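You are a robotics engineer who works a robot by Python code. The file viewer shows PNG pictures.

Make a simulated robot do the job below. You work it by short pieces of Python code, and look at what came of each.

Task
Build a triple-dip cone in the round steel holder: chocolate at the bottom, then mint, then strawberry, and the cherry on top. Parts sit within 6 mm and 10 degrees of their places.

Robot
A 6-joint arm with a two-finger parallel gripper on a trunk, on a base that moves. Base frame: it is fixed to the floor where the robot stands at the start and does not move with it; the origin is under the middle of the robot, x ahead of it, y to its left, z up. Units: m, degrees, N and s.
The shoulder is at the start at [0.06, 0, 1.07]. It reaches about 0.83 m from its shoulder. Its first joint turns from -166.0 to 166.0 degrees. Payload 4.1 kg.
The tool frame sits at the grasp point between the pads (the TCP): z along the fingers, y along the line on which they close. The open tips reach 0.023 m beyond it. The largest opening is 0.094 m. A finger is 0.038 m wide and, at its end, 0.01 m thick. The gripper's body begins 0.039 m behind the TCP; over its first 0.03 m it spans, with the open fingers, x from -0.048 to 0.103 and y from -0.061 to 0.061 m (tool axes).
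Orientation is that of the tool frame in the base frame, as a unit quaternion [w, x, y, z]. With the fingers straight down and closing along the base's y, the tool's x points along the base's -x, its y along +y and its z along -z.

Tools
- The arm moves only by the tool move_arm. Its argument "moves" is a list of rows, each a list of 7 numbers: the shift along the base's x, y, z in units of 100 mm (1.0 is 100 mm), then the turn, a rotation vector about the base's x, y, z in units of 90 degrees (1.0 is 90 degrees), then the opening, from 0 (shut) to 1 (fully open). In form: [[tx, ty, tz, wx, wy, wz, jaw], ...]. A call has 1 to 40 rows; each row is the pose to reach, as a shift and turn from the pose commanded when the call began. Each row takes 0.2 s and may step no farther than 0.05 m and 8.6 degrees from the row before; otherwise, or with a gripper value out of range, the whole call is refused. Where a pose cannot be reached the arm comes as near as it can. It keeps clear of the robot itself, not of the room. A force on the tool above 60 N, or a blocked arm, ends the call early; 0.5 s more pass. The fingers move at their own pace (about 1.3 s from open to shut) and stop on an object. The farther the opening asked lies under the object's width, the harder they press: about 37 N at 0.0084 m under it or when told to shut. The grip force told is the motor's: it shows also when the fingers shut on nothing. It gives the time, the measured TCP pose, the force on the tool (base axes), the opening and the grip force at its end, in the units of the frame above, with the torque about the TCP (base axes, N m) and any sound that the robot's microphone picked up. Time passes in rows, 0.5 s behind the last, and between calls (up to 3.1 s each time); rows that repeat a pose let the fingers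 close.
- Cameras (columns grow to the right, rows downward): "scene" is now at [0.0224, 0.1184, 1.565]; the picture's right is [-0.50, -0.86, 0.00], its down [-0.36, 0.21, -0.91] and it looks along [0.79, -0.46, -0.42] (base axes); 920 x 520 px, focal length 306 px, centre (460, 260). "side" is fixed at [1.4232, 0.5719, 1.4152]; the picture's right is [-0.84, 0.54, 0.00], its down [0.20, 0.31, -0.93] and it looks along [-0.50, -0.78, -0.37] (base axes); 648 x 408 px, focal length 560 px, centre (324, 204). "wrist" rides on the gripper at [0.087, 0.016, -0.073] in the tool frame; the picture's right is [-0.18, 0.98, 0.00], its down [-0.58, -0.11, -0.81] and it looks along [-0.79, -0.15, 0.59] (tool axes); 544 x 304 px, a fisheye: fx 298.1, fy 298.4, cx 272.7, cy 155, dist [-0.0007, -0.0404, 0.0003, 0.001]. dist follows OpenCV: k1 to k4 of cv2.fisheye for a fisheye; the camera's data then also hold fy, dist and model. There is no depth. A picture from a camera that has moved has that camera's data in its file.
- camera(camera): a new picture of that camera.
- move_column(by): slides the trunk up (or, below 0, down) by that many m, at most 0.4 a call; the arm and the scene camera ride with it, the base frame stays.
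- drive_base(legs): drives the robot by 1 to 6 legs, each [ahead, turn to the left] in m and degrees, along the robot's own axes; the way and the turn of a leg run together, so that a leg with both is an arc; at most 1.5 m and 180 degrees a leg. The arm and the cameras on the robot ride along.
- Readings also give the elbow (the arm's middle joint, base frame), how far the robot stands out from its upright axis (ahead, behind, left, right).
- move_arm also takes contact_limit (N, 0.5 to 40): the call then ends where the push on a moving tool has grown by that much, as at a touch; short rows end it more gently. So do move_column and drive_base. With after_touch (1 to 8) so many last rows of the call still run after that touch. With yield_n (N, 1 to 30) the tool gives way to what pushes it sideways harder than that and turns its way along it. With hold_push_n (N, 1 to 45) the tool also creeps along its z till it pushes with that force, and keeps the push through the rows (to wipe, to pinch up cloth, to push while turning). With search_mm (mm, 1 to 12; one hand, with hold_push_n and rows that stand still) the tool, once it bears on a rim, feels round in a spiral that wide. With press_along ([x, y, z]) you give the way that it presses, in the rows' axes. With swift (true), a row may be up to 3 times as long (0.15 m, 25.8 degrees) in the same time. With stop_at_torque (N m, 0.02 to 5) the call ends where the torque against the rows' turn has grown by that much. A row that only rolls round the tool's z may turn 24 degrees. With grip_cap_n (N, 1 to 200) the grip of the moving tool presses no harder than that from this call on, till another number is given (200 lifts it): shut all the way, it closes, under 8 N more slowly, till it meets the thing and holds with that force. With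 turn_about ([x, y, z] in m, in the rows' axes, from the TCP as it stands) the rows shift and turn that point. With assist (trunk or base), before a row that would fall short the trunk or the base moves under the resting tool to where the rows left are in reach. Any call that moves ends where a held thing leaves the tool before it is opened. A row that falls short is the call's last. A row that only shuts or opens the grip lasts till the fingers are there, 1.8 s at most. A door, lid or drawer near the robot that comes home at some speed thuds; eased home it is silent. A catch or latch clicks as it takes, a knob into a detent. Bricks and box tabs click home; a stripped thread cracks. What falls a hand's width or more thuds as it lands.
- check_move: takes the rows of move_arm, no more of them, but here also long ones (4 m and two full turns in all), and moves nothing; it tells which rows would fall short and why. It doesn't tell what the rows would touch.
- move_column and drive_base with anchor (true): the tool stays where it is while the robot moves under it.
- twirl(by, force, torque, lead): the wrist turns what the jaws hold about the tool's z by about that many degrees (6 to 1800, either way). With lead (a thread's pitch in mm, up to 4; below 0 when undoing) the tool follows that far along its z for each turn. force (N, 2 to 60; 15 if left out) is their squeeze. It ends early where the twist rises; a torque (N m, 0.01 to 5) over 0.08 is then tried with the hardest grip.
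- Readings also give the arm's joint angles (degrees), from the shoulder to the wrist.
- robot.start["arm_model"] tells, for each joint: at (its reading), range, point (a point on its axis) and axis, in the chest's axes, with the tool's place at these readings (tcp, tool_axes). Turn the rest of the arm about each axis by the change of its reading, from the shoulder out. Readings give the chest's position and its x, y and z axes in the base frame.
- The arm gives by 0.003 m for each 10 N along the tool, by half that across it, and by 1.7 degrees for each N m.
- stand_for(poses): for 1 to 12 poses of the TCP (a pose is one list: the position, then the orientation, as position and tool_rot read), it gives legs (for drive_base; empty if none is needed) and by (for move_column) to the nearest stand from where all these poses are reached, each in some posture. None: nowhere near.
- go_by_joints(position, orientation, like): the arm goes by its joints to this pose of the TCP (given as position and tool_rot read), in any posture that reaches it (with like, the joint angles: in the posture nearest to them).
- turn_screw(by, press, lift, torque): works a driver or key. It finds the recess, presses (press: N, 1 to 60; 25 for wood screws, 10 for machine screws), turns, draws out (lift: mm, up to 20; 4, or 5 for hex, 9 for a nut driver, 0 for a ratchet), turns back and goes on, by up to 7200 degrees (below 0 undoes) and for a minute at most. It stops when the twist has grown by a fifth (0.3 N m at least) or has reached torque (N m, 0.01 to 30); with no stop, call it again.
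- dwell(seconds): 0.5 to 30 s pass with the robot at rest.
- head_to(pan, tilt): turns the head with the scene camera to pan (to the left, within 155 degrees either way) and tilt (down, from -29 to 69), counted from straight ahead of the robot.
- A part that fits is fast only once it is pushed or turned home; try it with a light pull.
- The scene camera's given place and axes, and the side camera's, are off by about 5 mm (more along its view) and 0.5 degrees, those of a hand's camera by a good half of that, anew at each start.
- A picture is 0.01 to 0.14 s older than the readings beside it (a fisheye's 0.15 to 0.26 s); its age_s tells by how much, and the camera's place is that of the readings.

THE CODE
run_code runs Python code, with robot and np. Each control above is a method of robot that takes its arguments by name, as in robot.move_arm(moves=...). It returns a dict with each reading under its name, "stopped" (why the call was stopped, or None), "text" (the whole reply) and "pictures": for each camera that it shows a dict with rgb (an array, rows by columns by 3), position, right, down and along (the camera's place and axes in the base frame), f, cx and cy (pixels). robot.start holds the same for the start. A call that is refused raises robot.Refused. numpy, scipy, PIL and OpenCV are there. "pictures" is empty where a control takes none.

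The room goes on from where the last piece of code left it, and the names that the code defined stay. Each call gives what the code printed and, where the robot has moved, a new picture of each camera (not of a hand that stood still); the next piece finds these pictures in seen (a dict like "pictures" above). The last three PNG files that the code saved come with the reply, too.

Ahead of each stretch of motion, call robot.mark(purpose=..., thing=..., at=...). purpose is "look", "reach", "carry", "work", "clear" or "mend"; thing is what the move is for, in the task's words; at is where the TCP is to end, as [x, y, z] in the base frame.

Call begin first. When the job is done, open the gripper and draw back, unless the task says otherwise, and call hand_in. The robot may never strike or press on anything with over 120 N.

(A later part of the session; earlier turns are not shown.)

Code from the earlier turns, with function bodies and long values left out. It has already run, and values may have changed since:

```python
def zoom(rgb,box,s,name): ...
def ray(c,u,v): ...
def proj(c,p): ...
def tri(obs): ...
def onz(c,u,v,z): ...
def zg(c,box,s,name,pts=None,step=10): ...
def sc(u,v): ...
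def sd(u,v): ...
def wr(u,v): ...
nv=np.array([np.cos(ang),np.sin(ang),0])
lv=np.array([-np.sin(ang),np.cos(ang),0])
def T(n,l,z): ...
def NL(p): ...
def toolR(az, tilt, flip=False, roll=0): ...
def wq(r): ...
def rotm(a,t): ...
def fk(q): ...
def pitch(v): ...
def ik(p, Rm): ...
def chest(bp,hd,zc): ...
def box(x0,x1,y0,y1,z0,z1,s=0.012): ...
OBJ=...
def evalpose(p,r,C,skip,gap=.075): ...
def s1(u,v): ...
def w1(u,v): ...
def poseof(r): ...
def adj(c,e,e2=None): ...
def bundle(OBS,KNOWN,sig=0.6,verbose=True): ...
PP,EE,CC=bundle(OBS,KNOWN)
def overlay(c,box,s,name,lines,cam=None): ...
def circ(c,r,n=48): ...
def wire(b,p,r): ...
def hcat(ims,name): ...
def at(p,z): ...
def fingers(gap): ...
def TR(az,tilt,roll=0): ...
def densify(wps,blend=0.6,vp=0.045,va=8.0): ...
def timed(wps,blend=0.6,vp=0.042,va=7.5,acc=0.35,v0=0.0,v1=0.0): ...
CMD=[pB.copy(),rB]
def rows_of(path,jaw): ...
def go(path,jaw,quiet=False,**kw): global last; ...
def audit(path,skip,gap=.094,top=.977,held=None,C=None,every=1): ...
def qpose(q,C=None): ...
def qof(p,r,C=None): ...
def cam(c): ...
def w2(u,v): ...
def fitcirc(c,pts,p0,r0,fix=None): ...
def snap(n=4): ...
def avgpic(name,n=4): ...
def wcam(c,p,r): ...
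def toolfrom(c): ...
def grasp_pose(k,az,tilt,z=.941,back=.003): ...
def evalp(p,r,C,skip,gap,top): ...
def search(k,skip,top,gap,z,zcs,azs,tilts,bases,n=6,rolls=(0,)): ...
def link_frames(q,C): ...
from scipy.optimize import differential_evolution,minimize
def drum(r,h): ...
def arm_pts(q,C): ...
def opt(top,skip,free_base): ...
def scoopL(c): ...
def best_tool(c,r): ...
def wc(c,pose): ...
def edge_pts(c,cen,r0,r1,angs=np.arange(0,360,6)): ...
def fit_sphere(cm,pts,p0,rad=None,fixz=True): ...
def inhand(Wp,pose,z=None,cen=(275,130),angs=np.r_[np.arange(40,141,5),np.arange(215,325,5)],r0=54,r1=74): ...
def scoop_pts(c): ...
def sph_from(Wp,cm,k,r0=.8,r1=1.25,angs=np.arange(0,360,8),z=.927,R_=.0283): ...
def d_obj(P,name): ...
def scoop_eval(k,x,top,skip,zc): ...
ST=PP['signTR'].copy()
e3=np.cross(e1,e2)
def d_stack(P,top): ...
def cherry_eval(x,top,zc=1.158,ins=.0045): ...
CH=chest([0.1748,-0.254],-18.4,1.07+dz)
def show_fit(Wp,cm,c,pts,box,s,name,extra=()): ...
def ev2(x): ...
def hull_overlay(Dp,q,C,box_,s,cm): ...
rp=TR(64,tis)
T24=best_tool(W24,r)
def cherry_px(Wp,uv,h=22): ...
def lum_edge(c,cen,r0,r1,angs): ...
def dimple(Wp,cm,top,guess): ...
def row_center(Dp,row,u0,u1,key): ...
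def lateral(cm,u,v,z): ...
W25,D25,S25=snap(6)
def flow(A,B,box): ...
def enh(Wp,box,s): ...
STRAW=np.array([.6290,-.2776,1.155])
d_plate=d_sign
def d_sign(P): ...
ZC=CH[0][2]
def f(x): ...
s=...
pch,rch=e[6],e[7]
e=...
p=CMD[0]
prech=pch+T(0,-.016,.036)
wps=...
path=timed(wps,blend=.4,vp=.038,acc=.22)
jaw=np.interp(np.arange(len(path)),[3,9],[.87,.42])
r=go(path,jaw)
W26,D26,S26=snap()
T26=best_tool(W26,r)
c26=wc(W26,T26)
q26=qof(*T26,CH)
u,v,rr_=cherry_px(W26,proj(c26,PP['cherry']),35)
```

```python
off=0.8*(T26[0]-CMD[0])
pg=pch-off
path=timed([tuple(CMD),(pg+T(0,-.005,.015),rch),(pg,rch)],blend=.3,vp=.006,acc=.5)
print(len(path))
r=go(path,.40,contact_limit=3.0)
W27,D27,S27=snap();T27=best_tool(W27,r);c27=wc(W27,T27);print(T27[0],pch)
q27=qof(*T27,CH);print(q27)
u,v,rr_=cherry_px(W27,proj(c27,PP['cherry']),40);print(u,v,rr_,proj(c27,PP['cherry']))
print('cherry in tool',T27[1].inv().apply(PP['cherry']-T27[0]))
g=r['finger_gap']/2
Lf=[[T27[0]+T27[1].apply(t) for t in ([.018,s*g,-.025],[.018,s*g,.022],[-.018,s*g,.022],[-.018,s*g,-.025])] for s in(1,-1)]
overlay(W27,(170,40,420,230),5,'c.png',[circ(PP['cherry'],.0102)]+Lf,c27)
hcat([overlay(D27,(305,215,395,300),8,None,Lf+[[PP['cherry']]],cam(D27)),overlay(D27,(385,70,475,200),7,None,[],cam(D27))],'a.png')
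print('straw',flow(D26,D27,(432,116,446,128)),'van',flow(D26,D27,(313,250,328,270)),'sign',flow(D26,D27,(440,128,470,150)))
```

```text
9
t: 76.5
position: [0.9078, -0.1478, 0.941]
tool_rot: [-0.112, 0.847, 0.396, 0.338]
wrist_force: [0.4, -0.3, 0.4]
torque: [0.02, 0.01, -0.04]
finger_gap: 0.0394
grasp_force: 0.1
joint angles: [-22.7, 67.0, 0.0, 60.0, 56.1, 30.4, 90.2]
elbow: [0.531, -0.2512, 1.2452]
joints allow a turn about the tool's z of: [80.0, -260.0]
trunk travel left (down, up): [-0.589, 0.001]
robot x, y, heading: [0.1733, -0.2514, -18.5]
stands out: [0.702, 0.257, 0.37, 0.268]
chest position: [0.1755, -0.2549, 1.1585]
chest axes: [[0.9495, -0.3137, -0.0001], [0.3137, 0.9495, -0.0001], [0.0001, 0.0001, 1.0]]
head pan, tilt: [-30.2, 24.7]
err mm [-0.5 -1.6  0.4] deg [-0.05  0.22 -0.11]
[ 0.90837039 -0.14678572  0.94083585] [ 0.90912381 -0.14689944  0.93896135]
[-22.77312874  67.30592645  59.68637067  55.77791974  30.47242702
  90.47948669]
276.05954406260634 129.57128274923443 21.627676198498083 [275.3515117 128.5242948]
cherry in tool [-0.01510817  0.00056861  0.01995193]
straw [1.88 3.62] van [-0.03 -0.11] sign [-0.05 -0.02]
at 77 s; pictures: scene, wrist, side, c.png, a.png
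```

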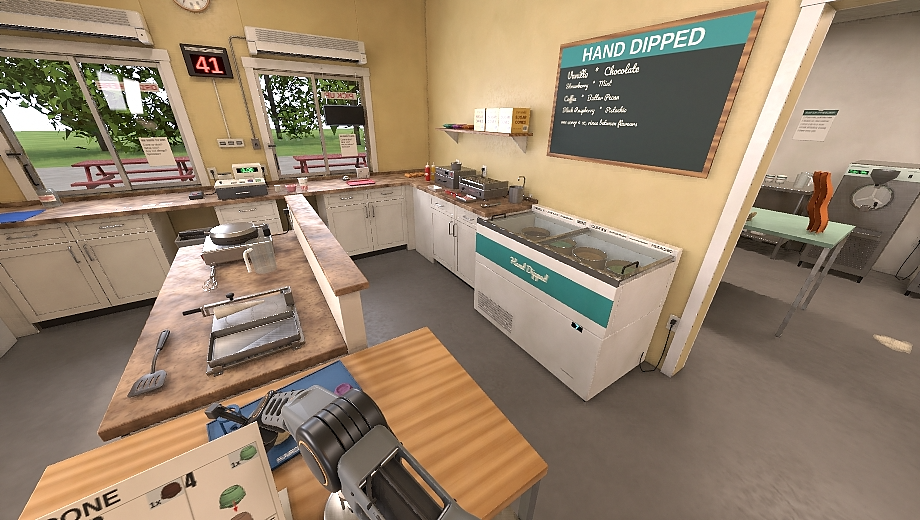

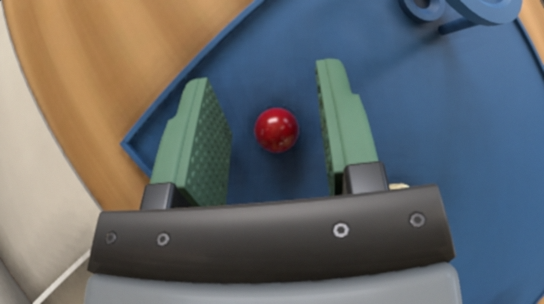

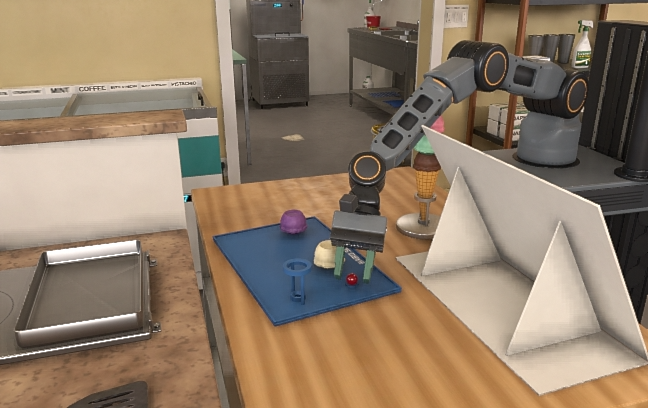

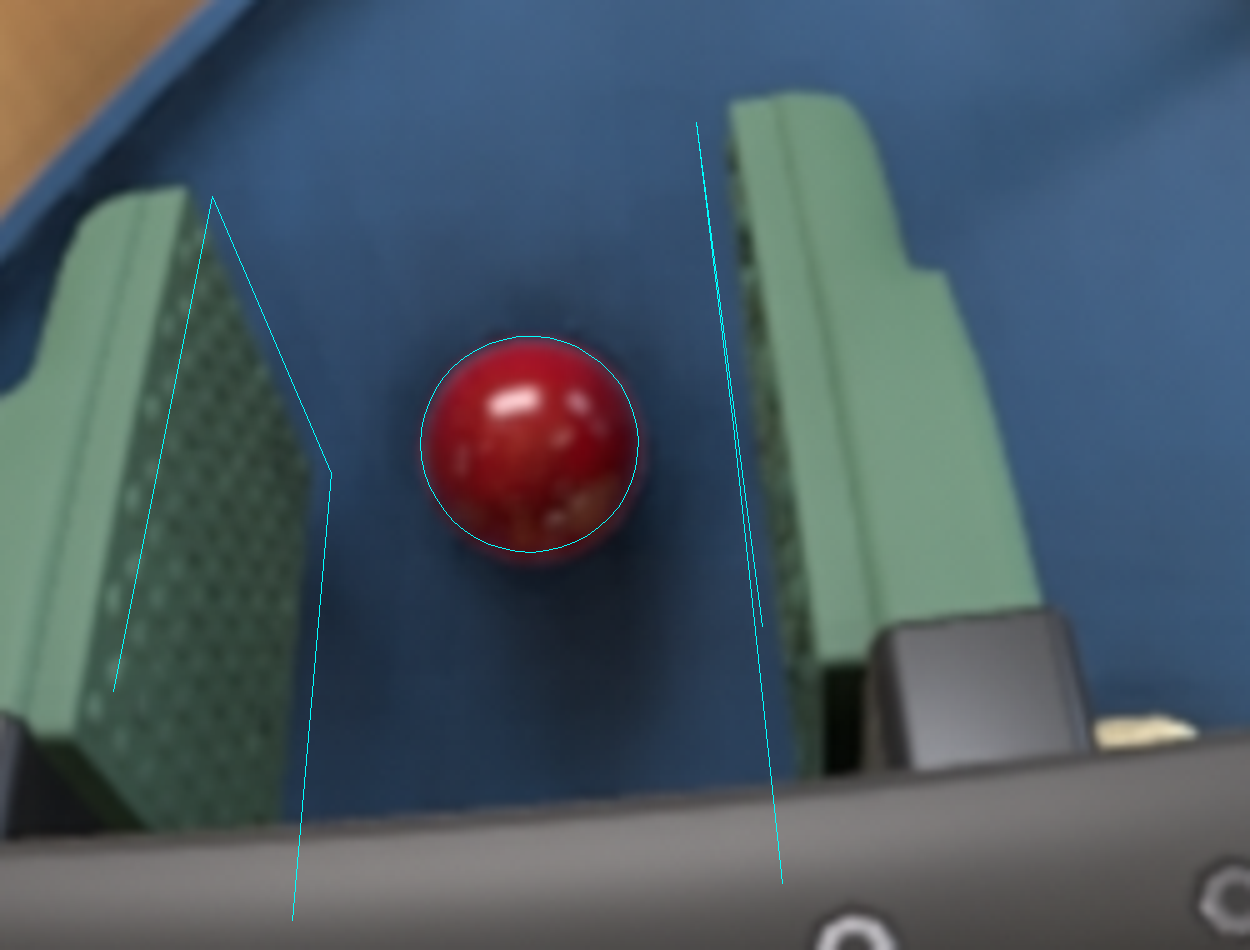

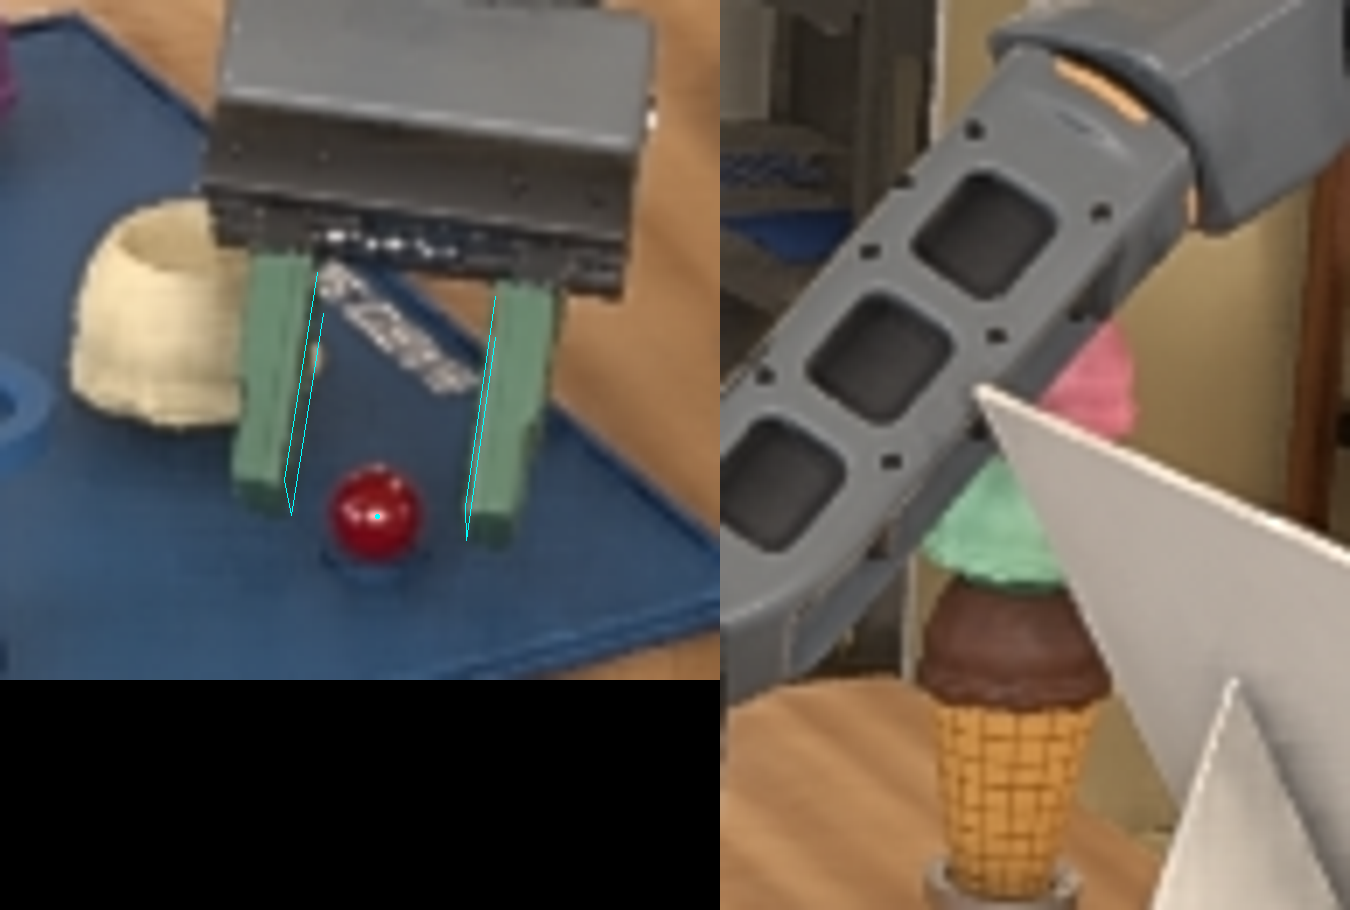

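```python
print('mint/choc',flow(D26,D27,(416,150,432,172)))
pg2=CMD[0]+[0,0,-.0016]+rch.apply([0,.0005,0])
r=go([(pg2,rch),(pg2,rch)],[.33,0],grip_cap_n=6)
W28,D28,S28=snap();T28=best_tool(W28,r);c28=wc(W28,T28);print(T28[0],pch)
u,v,rr_=cherry_px(W28,proj(c28,PP['cherry']),40);print(u,v,rr_,proj(c28,PP['cherry']))
cch=onz(c28,u,v,.916);cinc=T28[1].inv().apply(cch-T28[0]);print(cch,cinc)
overlay(W28,(170,40,420,230),5,'c.png',[circ(cch,.0102)],c28)
hcat([overlay(D28,(305,215,395,300),8,None,[],cam(D28)),overlay(D28,(385,70,475,200),7,None,[],cam(D28))],'a.png')
```

```text
mint/choc [-0.11 -0.01]
t: 78.9
position: [0.9077, -0.148, 0.9388]
tool_rot: [-0.11, 0.846, 0.396, 0.34]
wrist_force: [-0.7, -0.3, 3.3]
torque: [0.02, 0.02, 0.02]
finger_gap: 0.0188
grasp_force: 6.5
joint angles: [-22.6, 67.2, 0.0, 60.2, 56.5, 30.0, 89.4]
elbow: [0.5339, -0.2513, 1.2485]
joints allow a turn about the tool's z of: [80.0, -260.0]
trunk travel left (down, up): [-0.589, 0.001]
robot x, y, heading: [0.1733, -0.2514, -18.5]
stands out: [0.701, 0.257, 0.366, 0.268]
chest position: [0.1752, -0.2549, 1.1585]
chest axes: [[0.9494, -0.3141, 0.0002], [0.3141, 0.9494, 0.0], [-0.0002, 0.0001, 1.0]]
head pan, tilt: [-30.2, 24.7]
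err mm [-1.  -1.4 -0.3] deg [-0.14 -0.1  -0.17]
[ 0.90831475 -0.14803532  0.93944279] [ 0.90912381 -0.14689944  0.93896135]
271.6513922681806 131.56650446066504 19.8110093045411 [272.92582799 127.20380049]
[ 0.90956307 -0.14787775  0.916     ] [-0.01486183 -0.00114102  0.01813758]
at 79 s; pictures: scene, wrist, side, c.png, a.png
```

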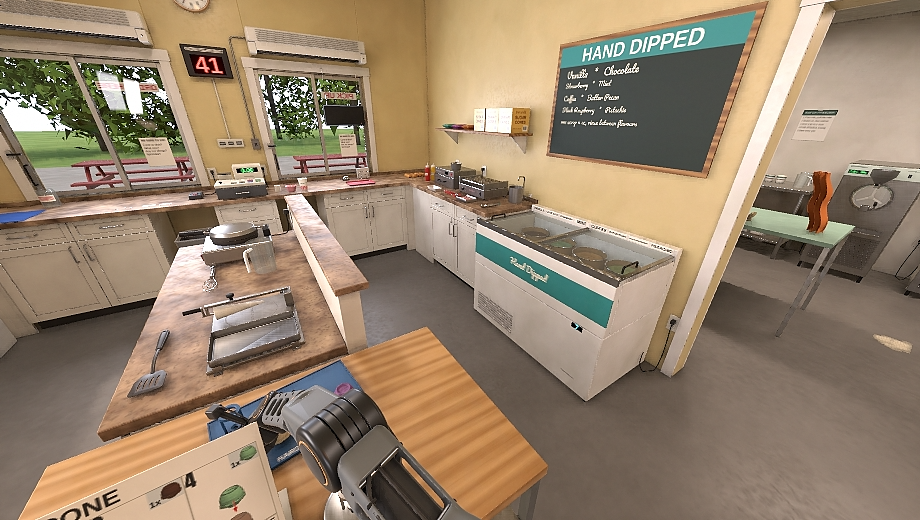

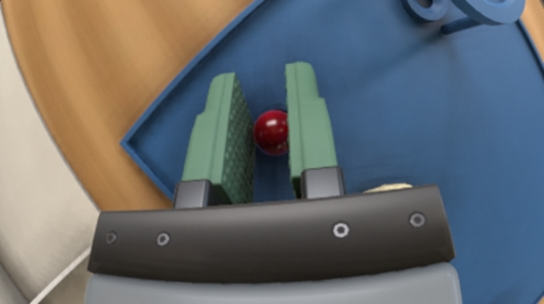

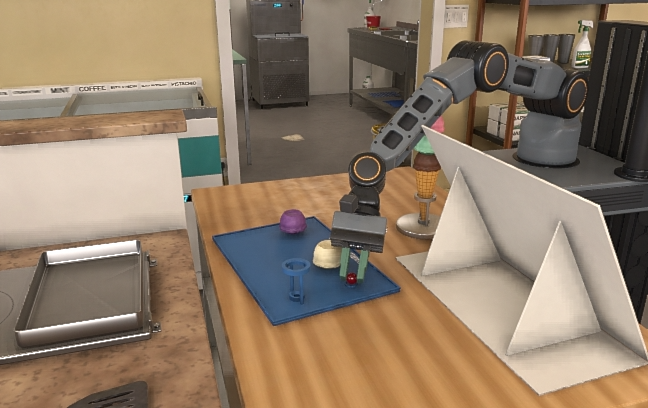

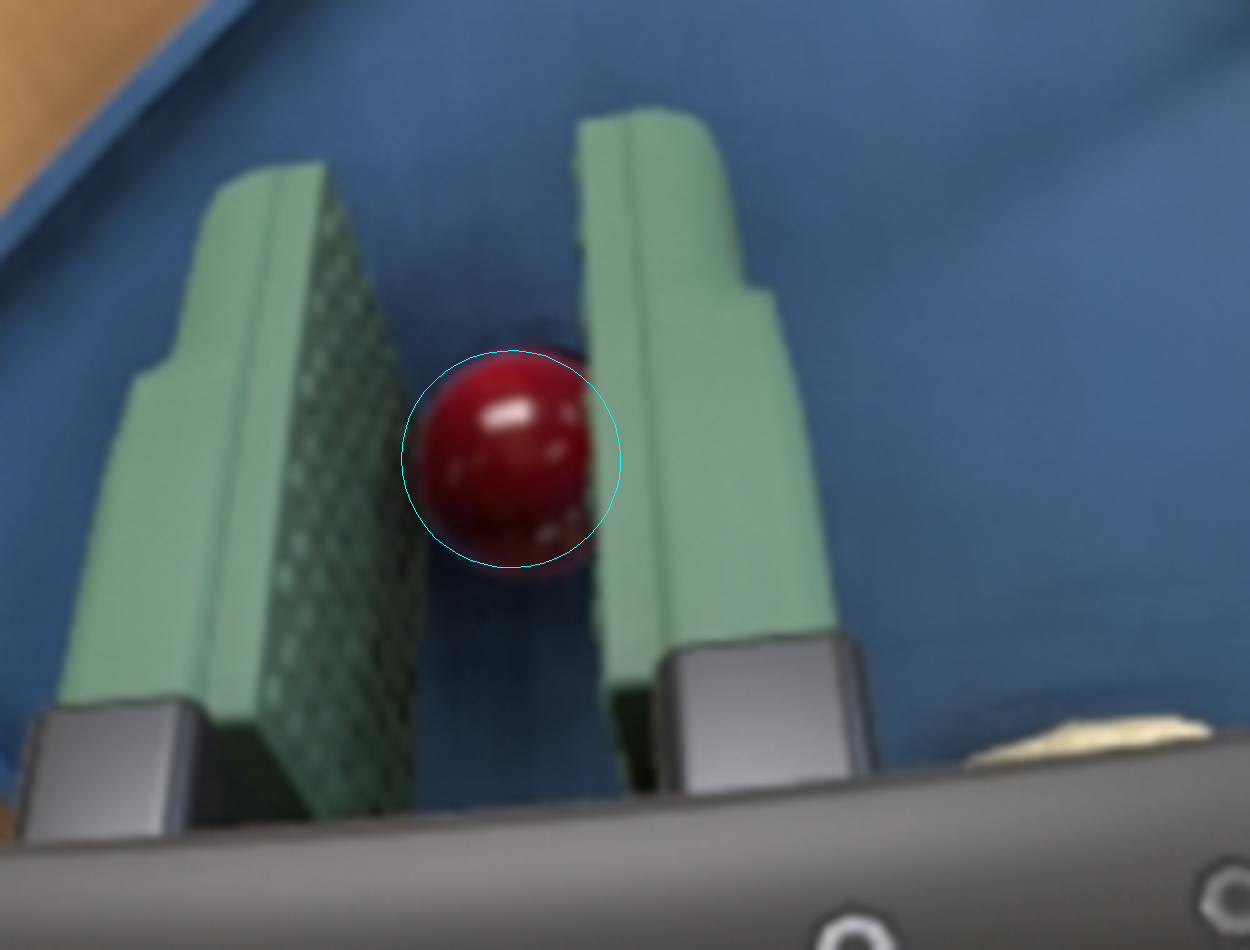

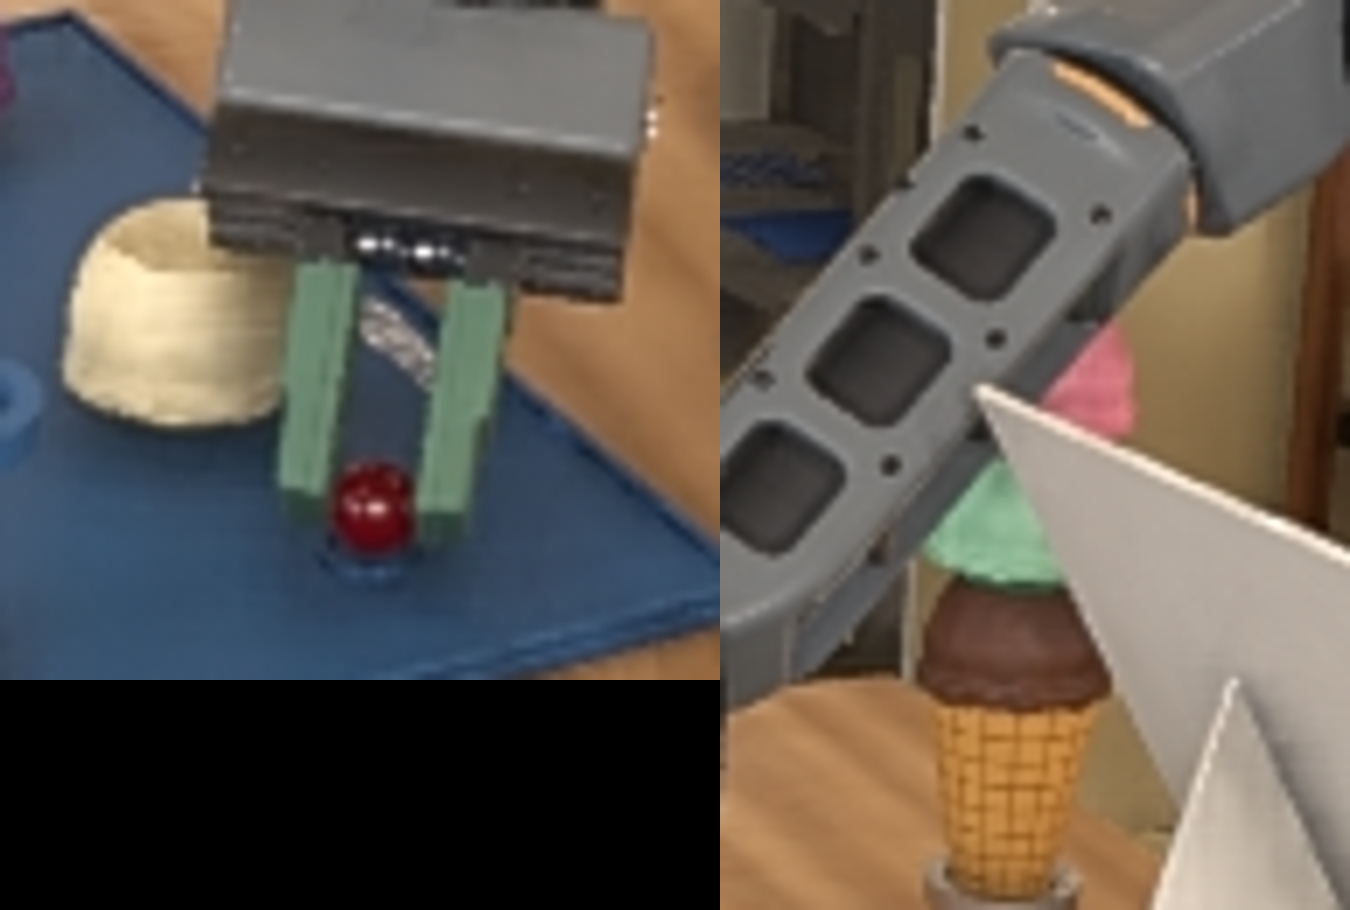

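```python
print('tray shift px',flow(D27,D28,(270,255,315,310)),'stack',flow(D27,D28,(416,150,432,172)))
cinc=np.array([-.0145,0,.018])
rp=TR(59,41.9,-3)
AXIS=np.array([.6298,-.2738,0])
TGT=at(0.5*(AXIS+STRAW),1.155+.022)
php=TGT-rp.apply(cinc)
p=CMD[0].copy()
held=np.array([cinc+d for d in np.vstack([np.eye(3),-np.eye(3)])*.0105])
wps=[tuple(CMD),(p+T(0,-.002,.014),rch),(p+T(0,-.016,.038),rch),(p+T(0,-.05,.087),rch),(T(.885,-.05,1.15),TR(59,41.9,-5)),(T(.78,-.092,1.232),rp),(at(php,1.23),rp),(php,rp)]
path=timed(wps,blend=.35,vp=.036,acc=.18)
audit(path,['cherry'],gap=.019,top=1.155,held=held)
print(robot.check_move(moves=rows_of(path+[(php-[0,0,.02],rp)],0))['text'])
```

```text
tray shift px [-0.92 -0.24] stack [0. 0.]
0 [0.914 0.104 0.943] [-23  67  60  56  31  90] sign arm 0.014 hand 0.077 | van 0.008 | stack arm 0.019 hand 0.144 | zmin 0.912 
1 [0.914 0.101 0.953] [-22  66  61  55  31  90] sign arm 0.016 hand 0.081 | van 0.014 | stack arm 0.023 hand 0.143 | zmin 0.922 
2 [0.914 0.094 0.968] [-22  63  63  55  32  91] sign arm 0.021 hand 0.087 | van 0.023 | stack arm 0.027 hand 0.138 | zmin 0.937 
3 [0.914 0.081 0.988] [-21  60  65  54  33  91] sign arm 0.033 hand 0.093 | van 0.029 | stack arm 0.034 hand 0.132 | zmin 0.957 
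4 [0.914 0.064 1.012] [-19  56  67  53  35  91] sign arm 0.052 hand 0.083 | van 0.036 | stack arm 0.044 hand 0.124 | zmin 0.981 
5 [0.911 0.043 1.04 ] [-17  52  71  52  37  91] sign arm 0.076 hand 0.082 | van 0.060 | stack arm 0.059 hand 0.113 | zmin 1.009 
6 [0.905 0.02  1.067] [-15  47  74  51  39  91] sign arm 0.101 hand 0.075 | van 0.087 | stack arm 0.076 hand 0.105 | zmin 1.036 
7 [ 0.898 -0.003  1.094] [-13  43  77  50  41  92] sign arm 0.124 hand 0.077 | van 0.113 | stack arm 0.094 hand 0.103 | zmin 1.063 
8 [ 0.892 -0.025  1.121] [-11  39  79  49  44  93] sign arm 0.151 hand 0.084 | van 0.144 | stack arm 0.114 hand 0.101 | zmin 1.090 
9 [ 0.883 -0.047  1.147] [-8 35 81 47 47 93] sign arm 0.178 hand 0.091 | van 0.177 | stack arm 0.136 hand 0.102 | zmin 1.117 
10 [ 0.859 -0.06   1.17 ] [-7 29 87 47 48 93] sign arm 0.196 hand 0.093 | van 0.208 | stack arm 0.142 hand 0.090 | zmin 1.139 
11 [ 0.832 -0.071  1.191] [-6 23 92 47 49 93] sign arm 0.214 hand 0.094 | van 0.239 | stack arm 0.150 hand 0.078 | zmin 1.160 
12 [ 0.805 -0.082  1.212] [-5 17 97 46 50 94] sign arm 0.235 hand 0.092 | purple 0.269 | stack arm 0.164 hand 0.075 | zmin 1.181 
13 [ 0.776 -0.091  1.23 ] [ -4  11 102  46  52  94] sign arm 0.257 hand 0.099 | purple 0.296 | stack arm 0.178 hand 0.076 | zmin 1.199 
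14 [ 0.741 -0.093  1.231] [ -3   5 110  47  51  93] sign arm 0.265 hand 0.102 | purple 0.317 | stack arm 0.179 hand 0.054 | zmin 1.200 
15 [ 0.712 -0.095  1.231] [ -3  -1 116  47  51  92] sign arm 0.273 hand 0.111 | purple 0.334 | stack arm 0.181 hand 0.045 | zmin 1.200 
16 [ 0.689 -0.095  1.228] [ -3  -4 120  48  50  91] sign arm 0.280 hand 0.120 | purple 0.348 | stack arm 0.184 hand 0.042 | zmin 1.197 
17 [ 0.68  -0.096  1.215] [ -3  -5 123  49  49  89] sign arm 0.275 hand 0.118 | purple 0.344 | stack arm 0.175 hand 0.029 | zmin 1.184 
18 [ 0.679 -0.096  1.204] [ -3  -4 125  51  47  87] sign arm 0.268 hand 0.115 | purple 0.337 | stack arm 0.167 hand 0.018 | zmin 1.173 
19 [ 0.679 -0.096  1.2  ] [ -3  -4 125  51  47  86] sign arm 0.266 hand 0.114 | purple 0.335 | stack arm 0.164 hand 0.014 | zmin 1.169 
every row is in reach
at 79 s; pictures: scene, wrist, side
```

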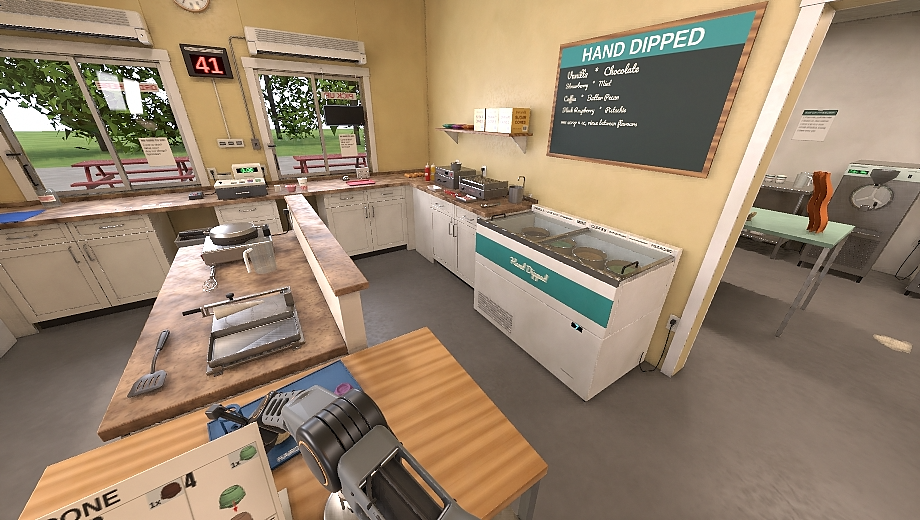

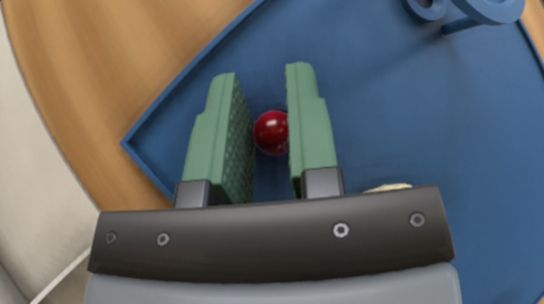

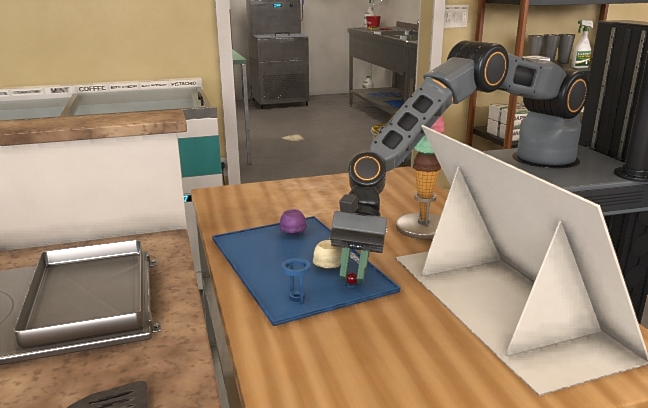

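```python
robot.mark(purpose="carry",thing="cherry",at=list(map(float,php-[0,0,.013])))
r=go(path,0)
W29,D29,S29=snap(6);T29=best_tool(W29,r);c29=wc(W29,T29);print(T29[0],CMD[0])
cnow=T29[0]+T29[1].apply(cinc);print(cnow,TGT)
L=[circ(cnow,.0103),circ(STRAW,.0185),circ(STRAW-[0,0,.022],.0286),circ(at(AXIS,.908),.06)]
overlay(W29,(170,30,400,220),5,'a.png',L,c29)
g=r['finger_gap']/2
Lf=[[T29[0]+T29[1].apply(t) for t in ([.019,s*g,-.025],[.019,s*g,.023],[-.019,s*g,.023],[-.019,s*g,-.025])] for s in(1,-1)]
hcat([overlay(D29,(405,80,460,140),12,None,Lf+[[cnow],circ(STRAW,.0185)],cam(D29)),overlay(D29,(405,80,460,140),12,None,[],cam(D29))],'b.png')
overlay(S29,(295,385,385,495),9,'c.png',[circ(STRAW,.0185),[cnow]],cam(S29))
print('stack since release',flow(D25,D29,(416,140,432,172)))
```

```text
t: 83.3
position: [0.627, -0.2775, 1.1991]
tool_rot: [-0.124, 0.859, 0.366, 0.335]
wrist_force: [-0.5, 0.6, 0.1]
torque: [0.04, -0.04, 0.0]
finger_gap: 0.0188
grasp_force: 6.7
joint angles: [-3.0, -4.2, 0.0, 125.2, 51.1, 47.0, 86.4]
elbow: [0.2459, -0.278, 1.4724]
joints allow a turn about the tool's z of: [80.0, -260.0]
trunk travel left (down, up): [-0.589, 0.001]
robot x, y, heading: [0.1733, -0.2514, -18.5]
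stands out: [0.476, 0.257, 0.268, 0.268]
chest position: [0.1754, -0.255, 1.1585]
chest axes: [[0.9495, -0.3137, 0.0], [0.3137, 0.9495, -0.0001], [0.0, 0.0, 1.0]]
head pan, tilt: [-30.2, 24.7]
err mm [-1.  -1.5 -1. ] deg [ 0.09  0.13 -0.08]
[ 0.62793316 -0.27670333  1.19900362] [ 0.62797474 -0.27600036  1.20006791]
[ 0.62931728 -0.27636957  1.17593367] [ 0.6294 -0.2757  1.177 ]
stack since release [-0.08 -0.01]
at 83 s; pictures: scene, wrist, side, a.png, b.png, c.png
```

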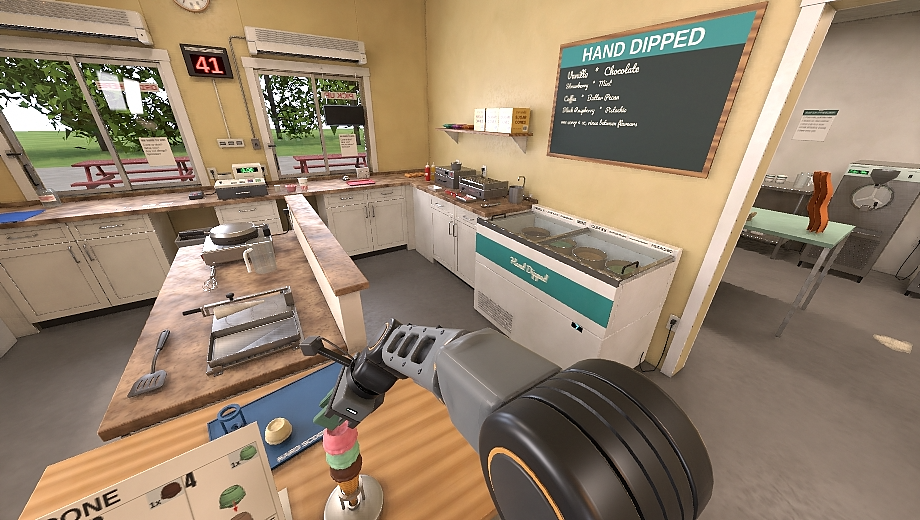

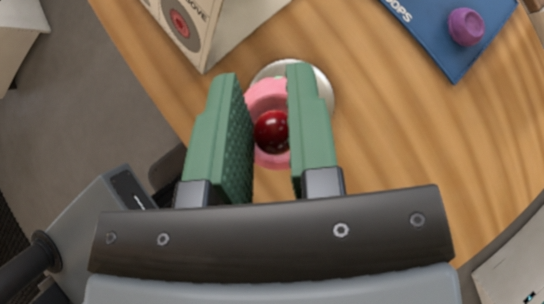

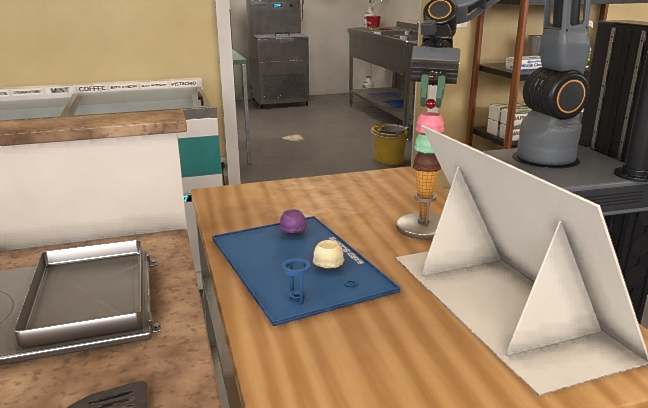

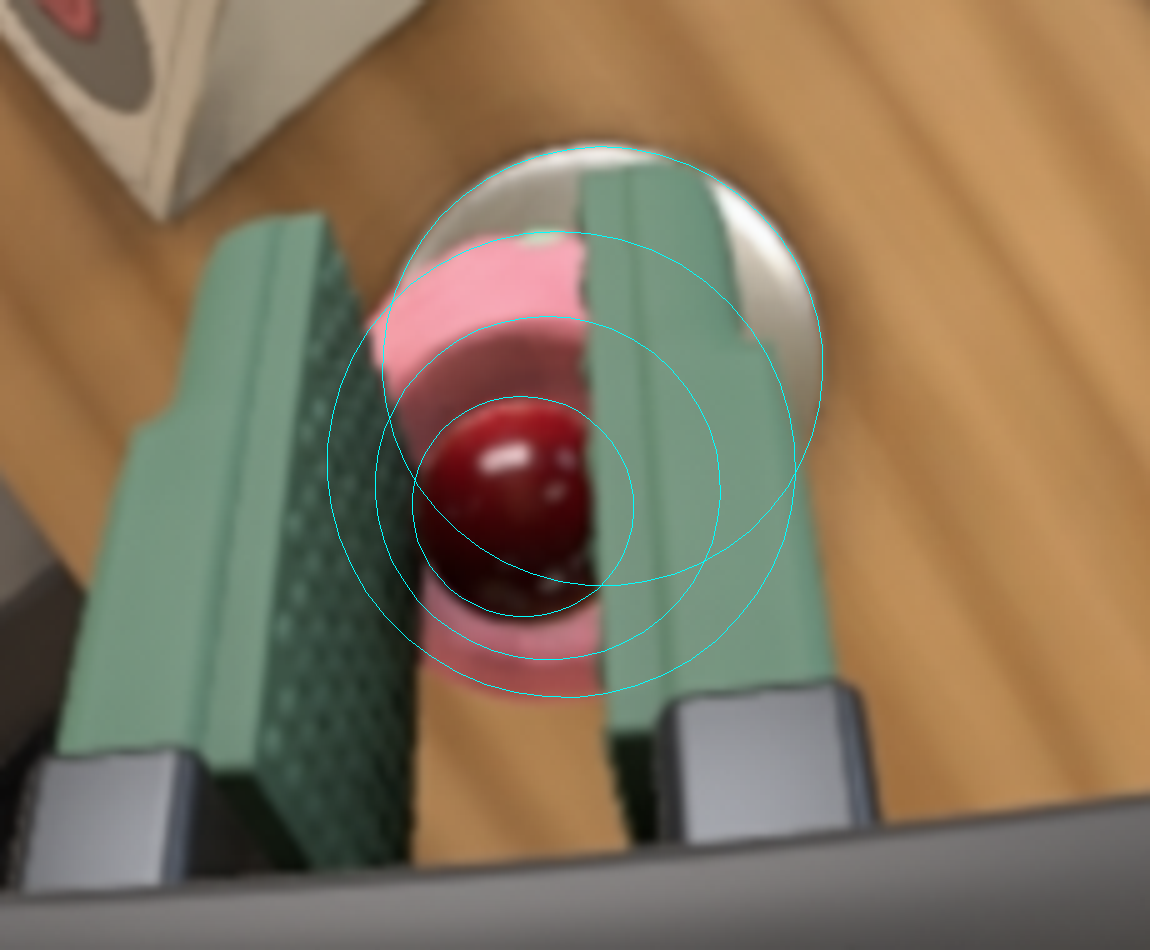

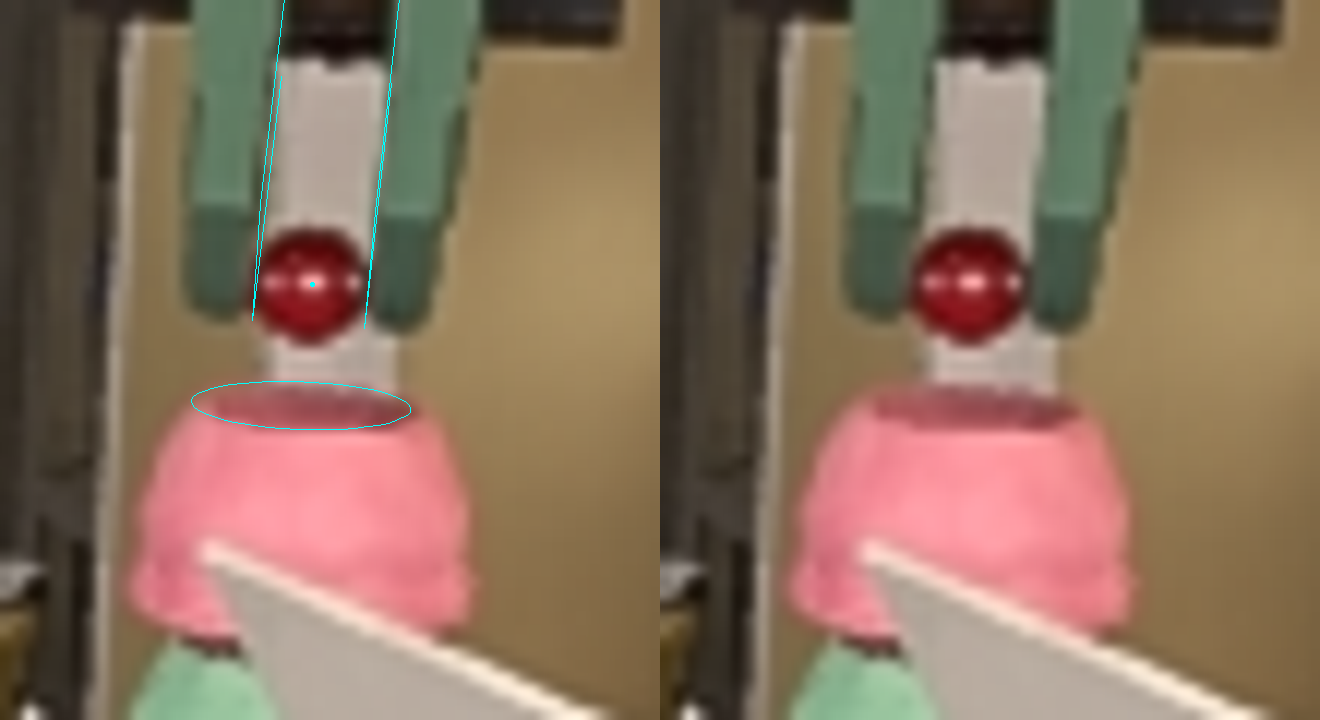

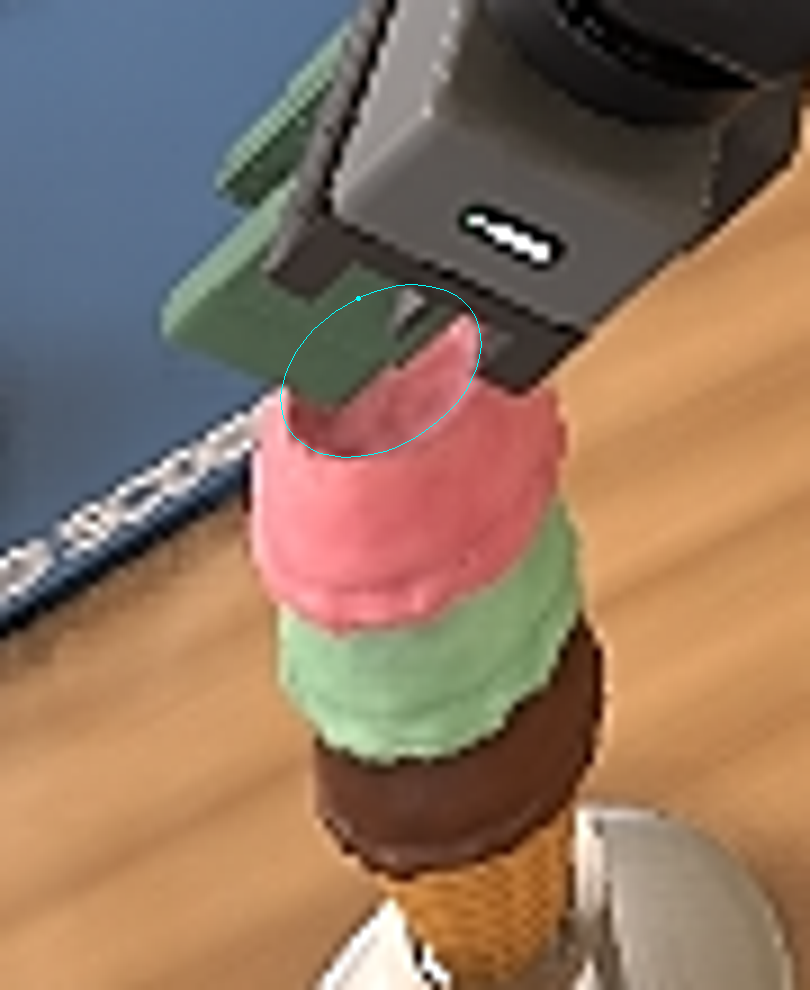

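```python
STRAW=np.array([.6278,-.2765,1.155])
pt=CMD[0]+[-.0007,.0017,0];z0=CMD[0][2]
path=[(at(pt,z0-dz),rp) for dz in (.002,.005,.008,.0105,.0122)]
r=go(path,0,contact_limit=1.8)
W30,D30,S30=snap(6);T30=best_tool(W30,r);c30=wc(W30,T30);print(T30[0],CMD[0])
cnow=T30[0]+T30[1].apply(cinc);print(cnow)
L=[circ(cnow,.0103),circ(STRAW,.0185),circ(STRAW-[0,0,.022],.0286),circ(at(AXIS,.908),.06)]
overlay(W30,(170,30,400,220),5,'a.png',L,c30)
hcat([overlay(D30,(405,80,460,140),12,None,[],cam(D30)),overlay(S30,(310,400,370,470),10,None,[],cam(S30))],'b.png')
print('stack',flow(D29,D30,(416,119,445,128)))
```

```text
t: 84.7
position: [0.6272, -0.2753, 1.1871]
tool_rot: [-0.124, 0.859, 0.366, 0.335]
wrist_force: [-0.3, 0.3, 0.5]
torque: [0.02, 0.01, 0.02]
finger_gap: 0.0188
grasp_force: 6.6
joint angles: [-3.2, -3.4, 0.0, 126.5, 52.7, 45.6, 84.2]
elbow: [0.2458, -0.2792, 1.4724]
joints allow a turn about the tool's z of: [80.0, -250.0]
trunk travel left (down, up): [-0.589, 0.001]
robot x, y, heading: [0.1733, -0.2514, -18.5]
stands out: [0.474, 0.257, 0.268, 0.268]
chest position: [0.1753, -0.2549, 1.1585]
chest axes: [[0.9495, -0.3137, 0.0], [0.3137, 0.9495, -0.0001], [0.0, 0.0001, 1.0]]
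head pan, tilt: [-30.2, 24.7]
err mm [-0.1 -1.  -0.8] deg [ 0.09  0.13 -0.08]
[ 0.62732175 -0.27461568  1.18736614] [ 0.62727474 -0.27430036  1.18786791]
[ 0.62869251 -0.27428982  1.16429527]
stack [-0.02  0.01]
at 85 s; pictures: scene, wrist, side, a.png, b.png
```

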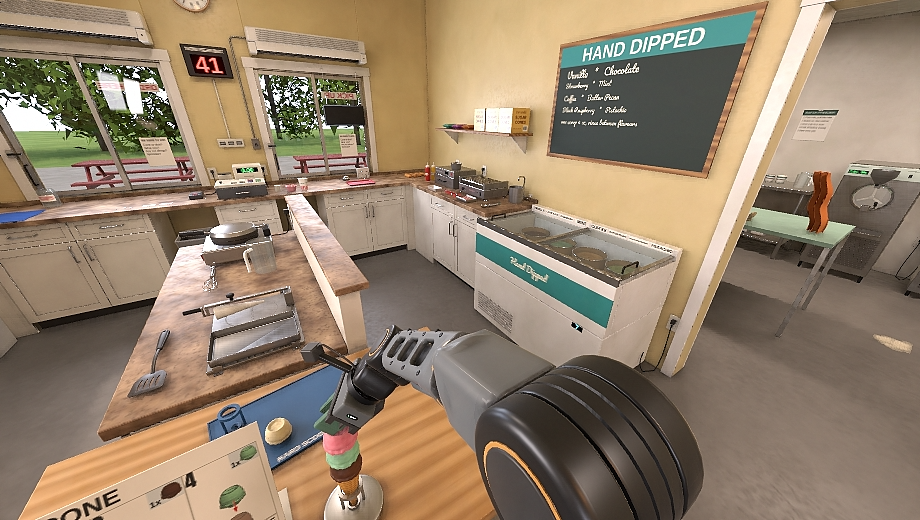

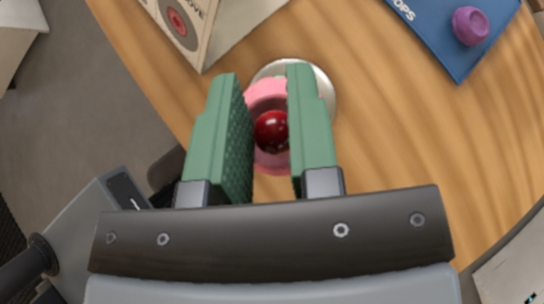

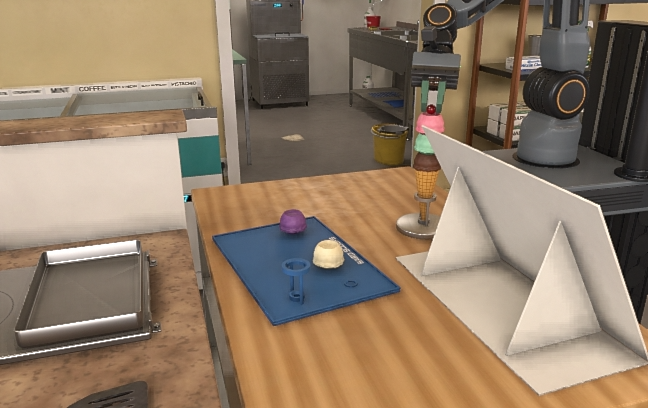

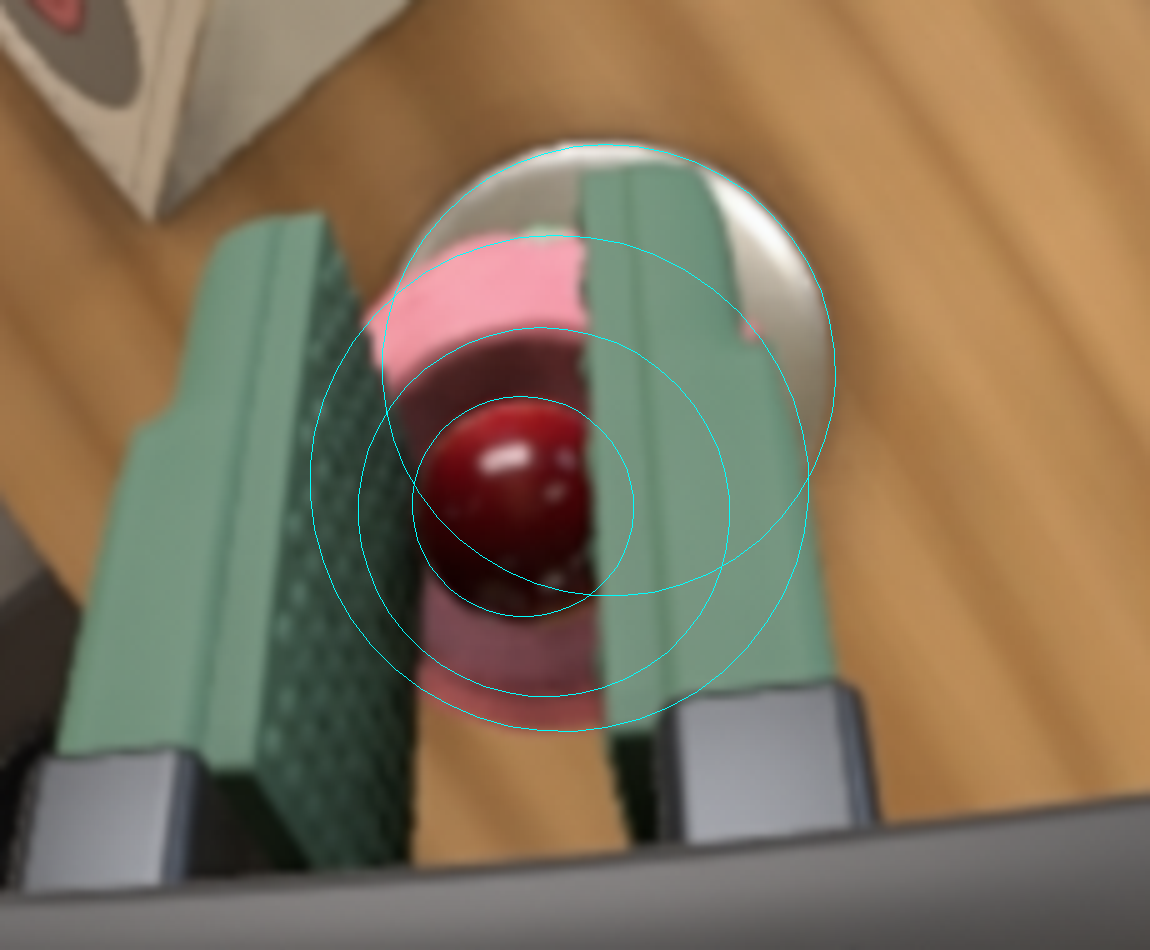

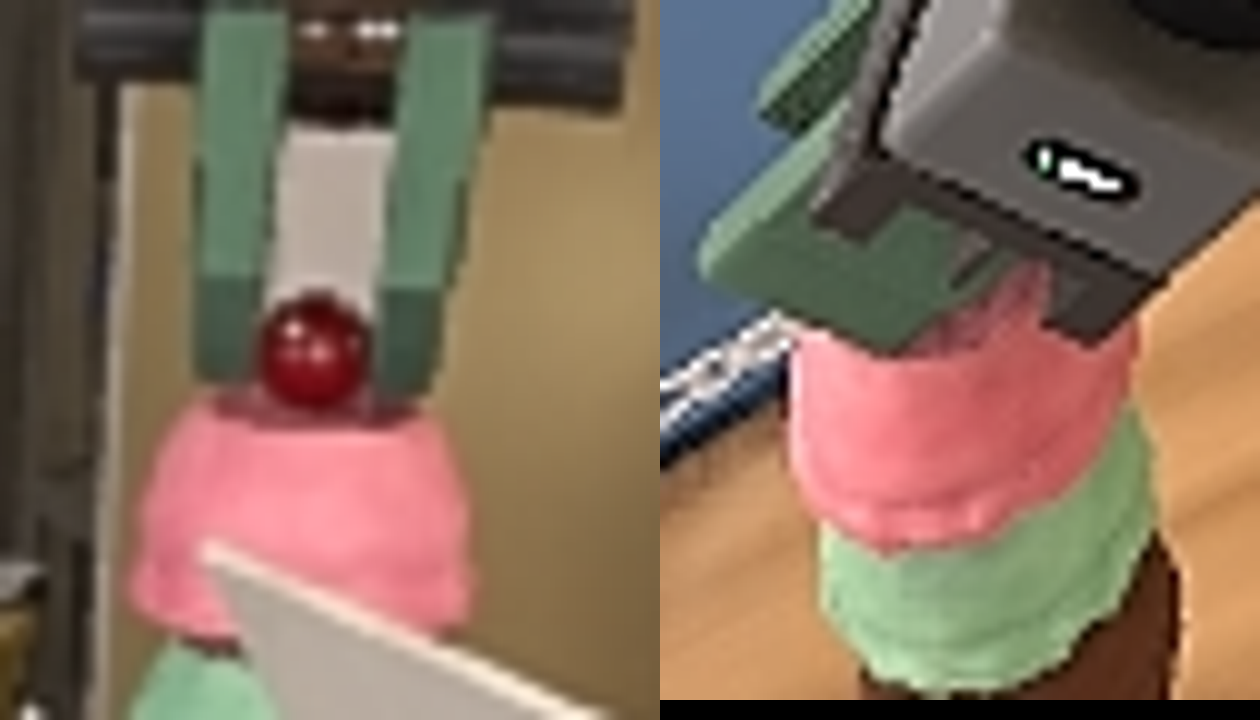

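```python
robot.mark(purpose="clear",thing="cherry",at=list(map(float,CMD[0])))
r=go([tuple(CMD)],.55)
W31,D31,S31=snap(4);T31=best_tool(W31,r);c31=wc(W31,T31)
L=[circ(STRAW,.0185),circ(at(AXIS,1.160),.0103),circ(at(AXIS,.908),.06)]
overlay(W31,(170,30,400,220),5,'a.png',L,c31)
hcat([overlay(D31,(405,80,460,140),12,None,[],cam(D31)),overlay(S31,(310,400,370,470),10,None,[],cam(S31))],'b.png')
print('stack',flow(D29,D31,(416,119,445,128)))
```

```text
t: 85.6
position: [0.6273, -0.2752, 1.187]
tool_rot: [-0.124, 0.859, 0.366, 0.335]
wrist_force: [0.1, 0.8, 0.9]
mean force: [0.12, -0.03, 0.16]
torque: [-0.01, 0.02, 0.01]
finger_gap: 0.052
grasp_force: 0.1
joint angles: [-3.3, -3.4, 0.0, 126.5, 52.7, 45.6, 84.2]
elbow: [0.2458, -0.2792, 1.4724]
joints allow a turn about the tool's z of: [80.0, -250.0]
trunk travel left (down, up): [-0.589, 0.001]
robot x, y, heading: [0.1733, -0.2514, -18.5]
stands out: [0.481, 0.257, 0.268, 0.268]
chest position: [0.1754, -0.2549, 1.1585]
chest axes: [[0.9495, -0.3137, 0.0], [0.3137, 0.9495, -0.0001], [0.0, 0.0001, 1.0]]
head pan, tilt: [-30.2, 24.7]
err mm [ 0.  -0.9 -0.9] deg [ 0.09  0.13 -0.08]
stack [-0.15  0.01]
at 86 s; pictures: scene, wrist, side, a.png, b.png
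```

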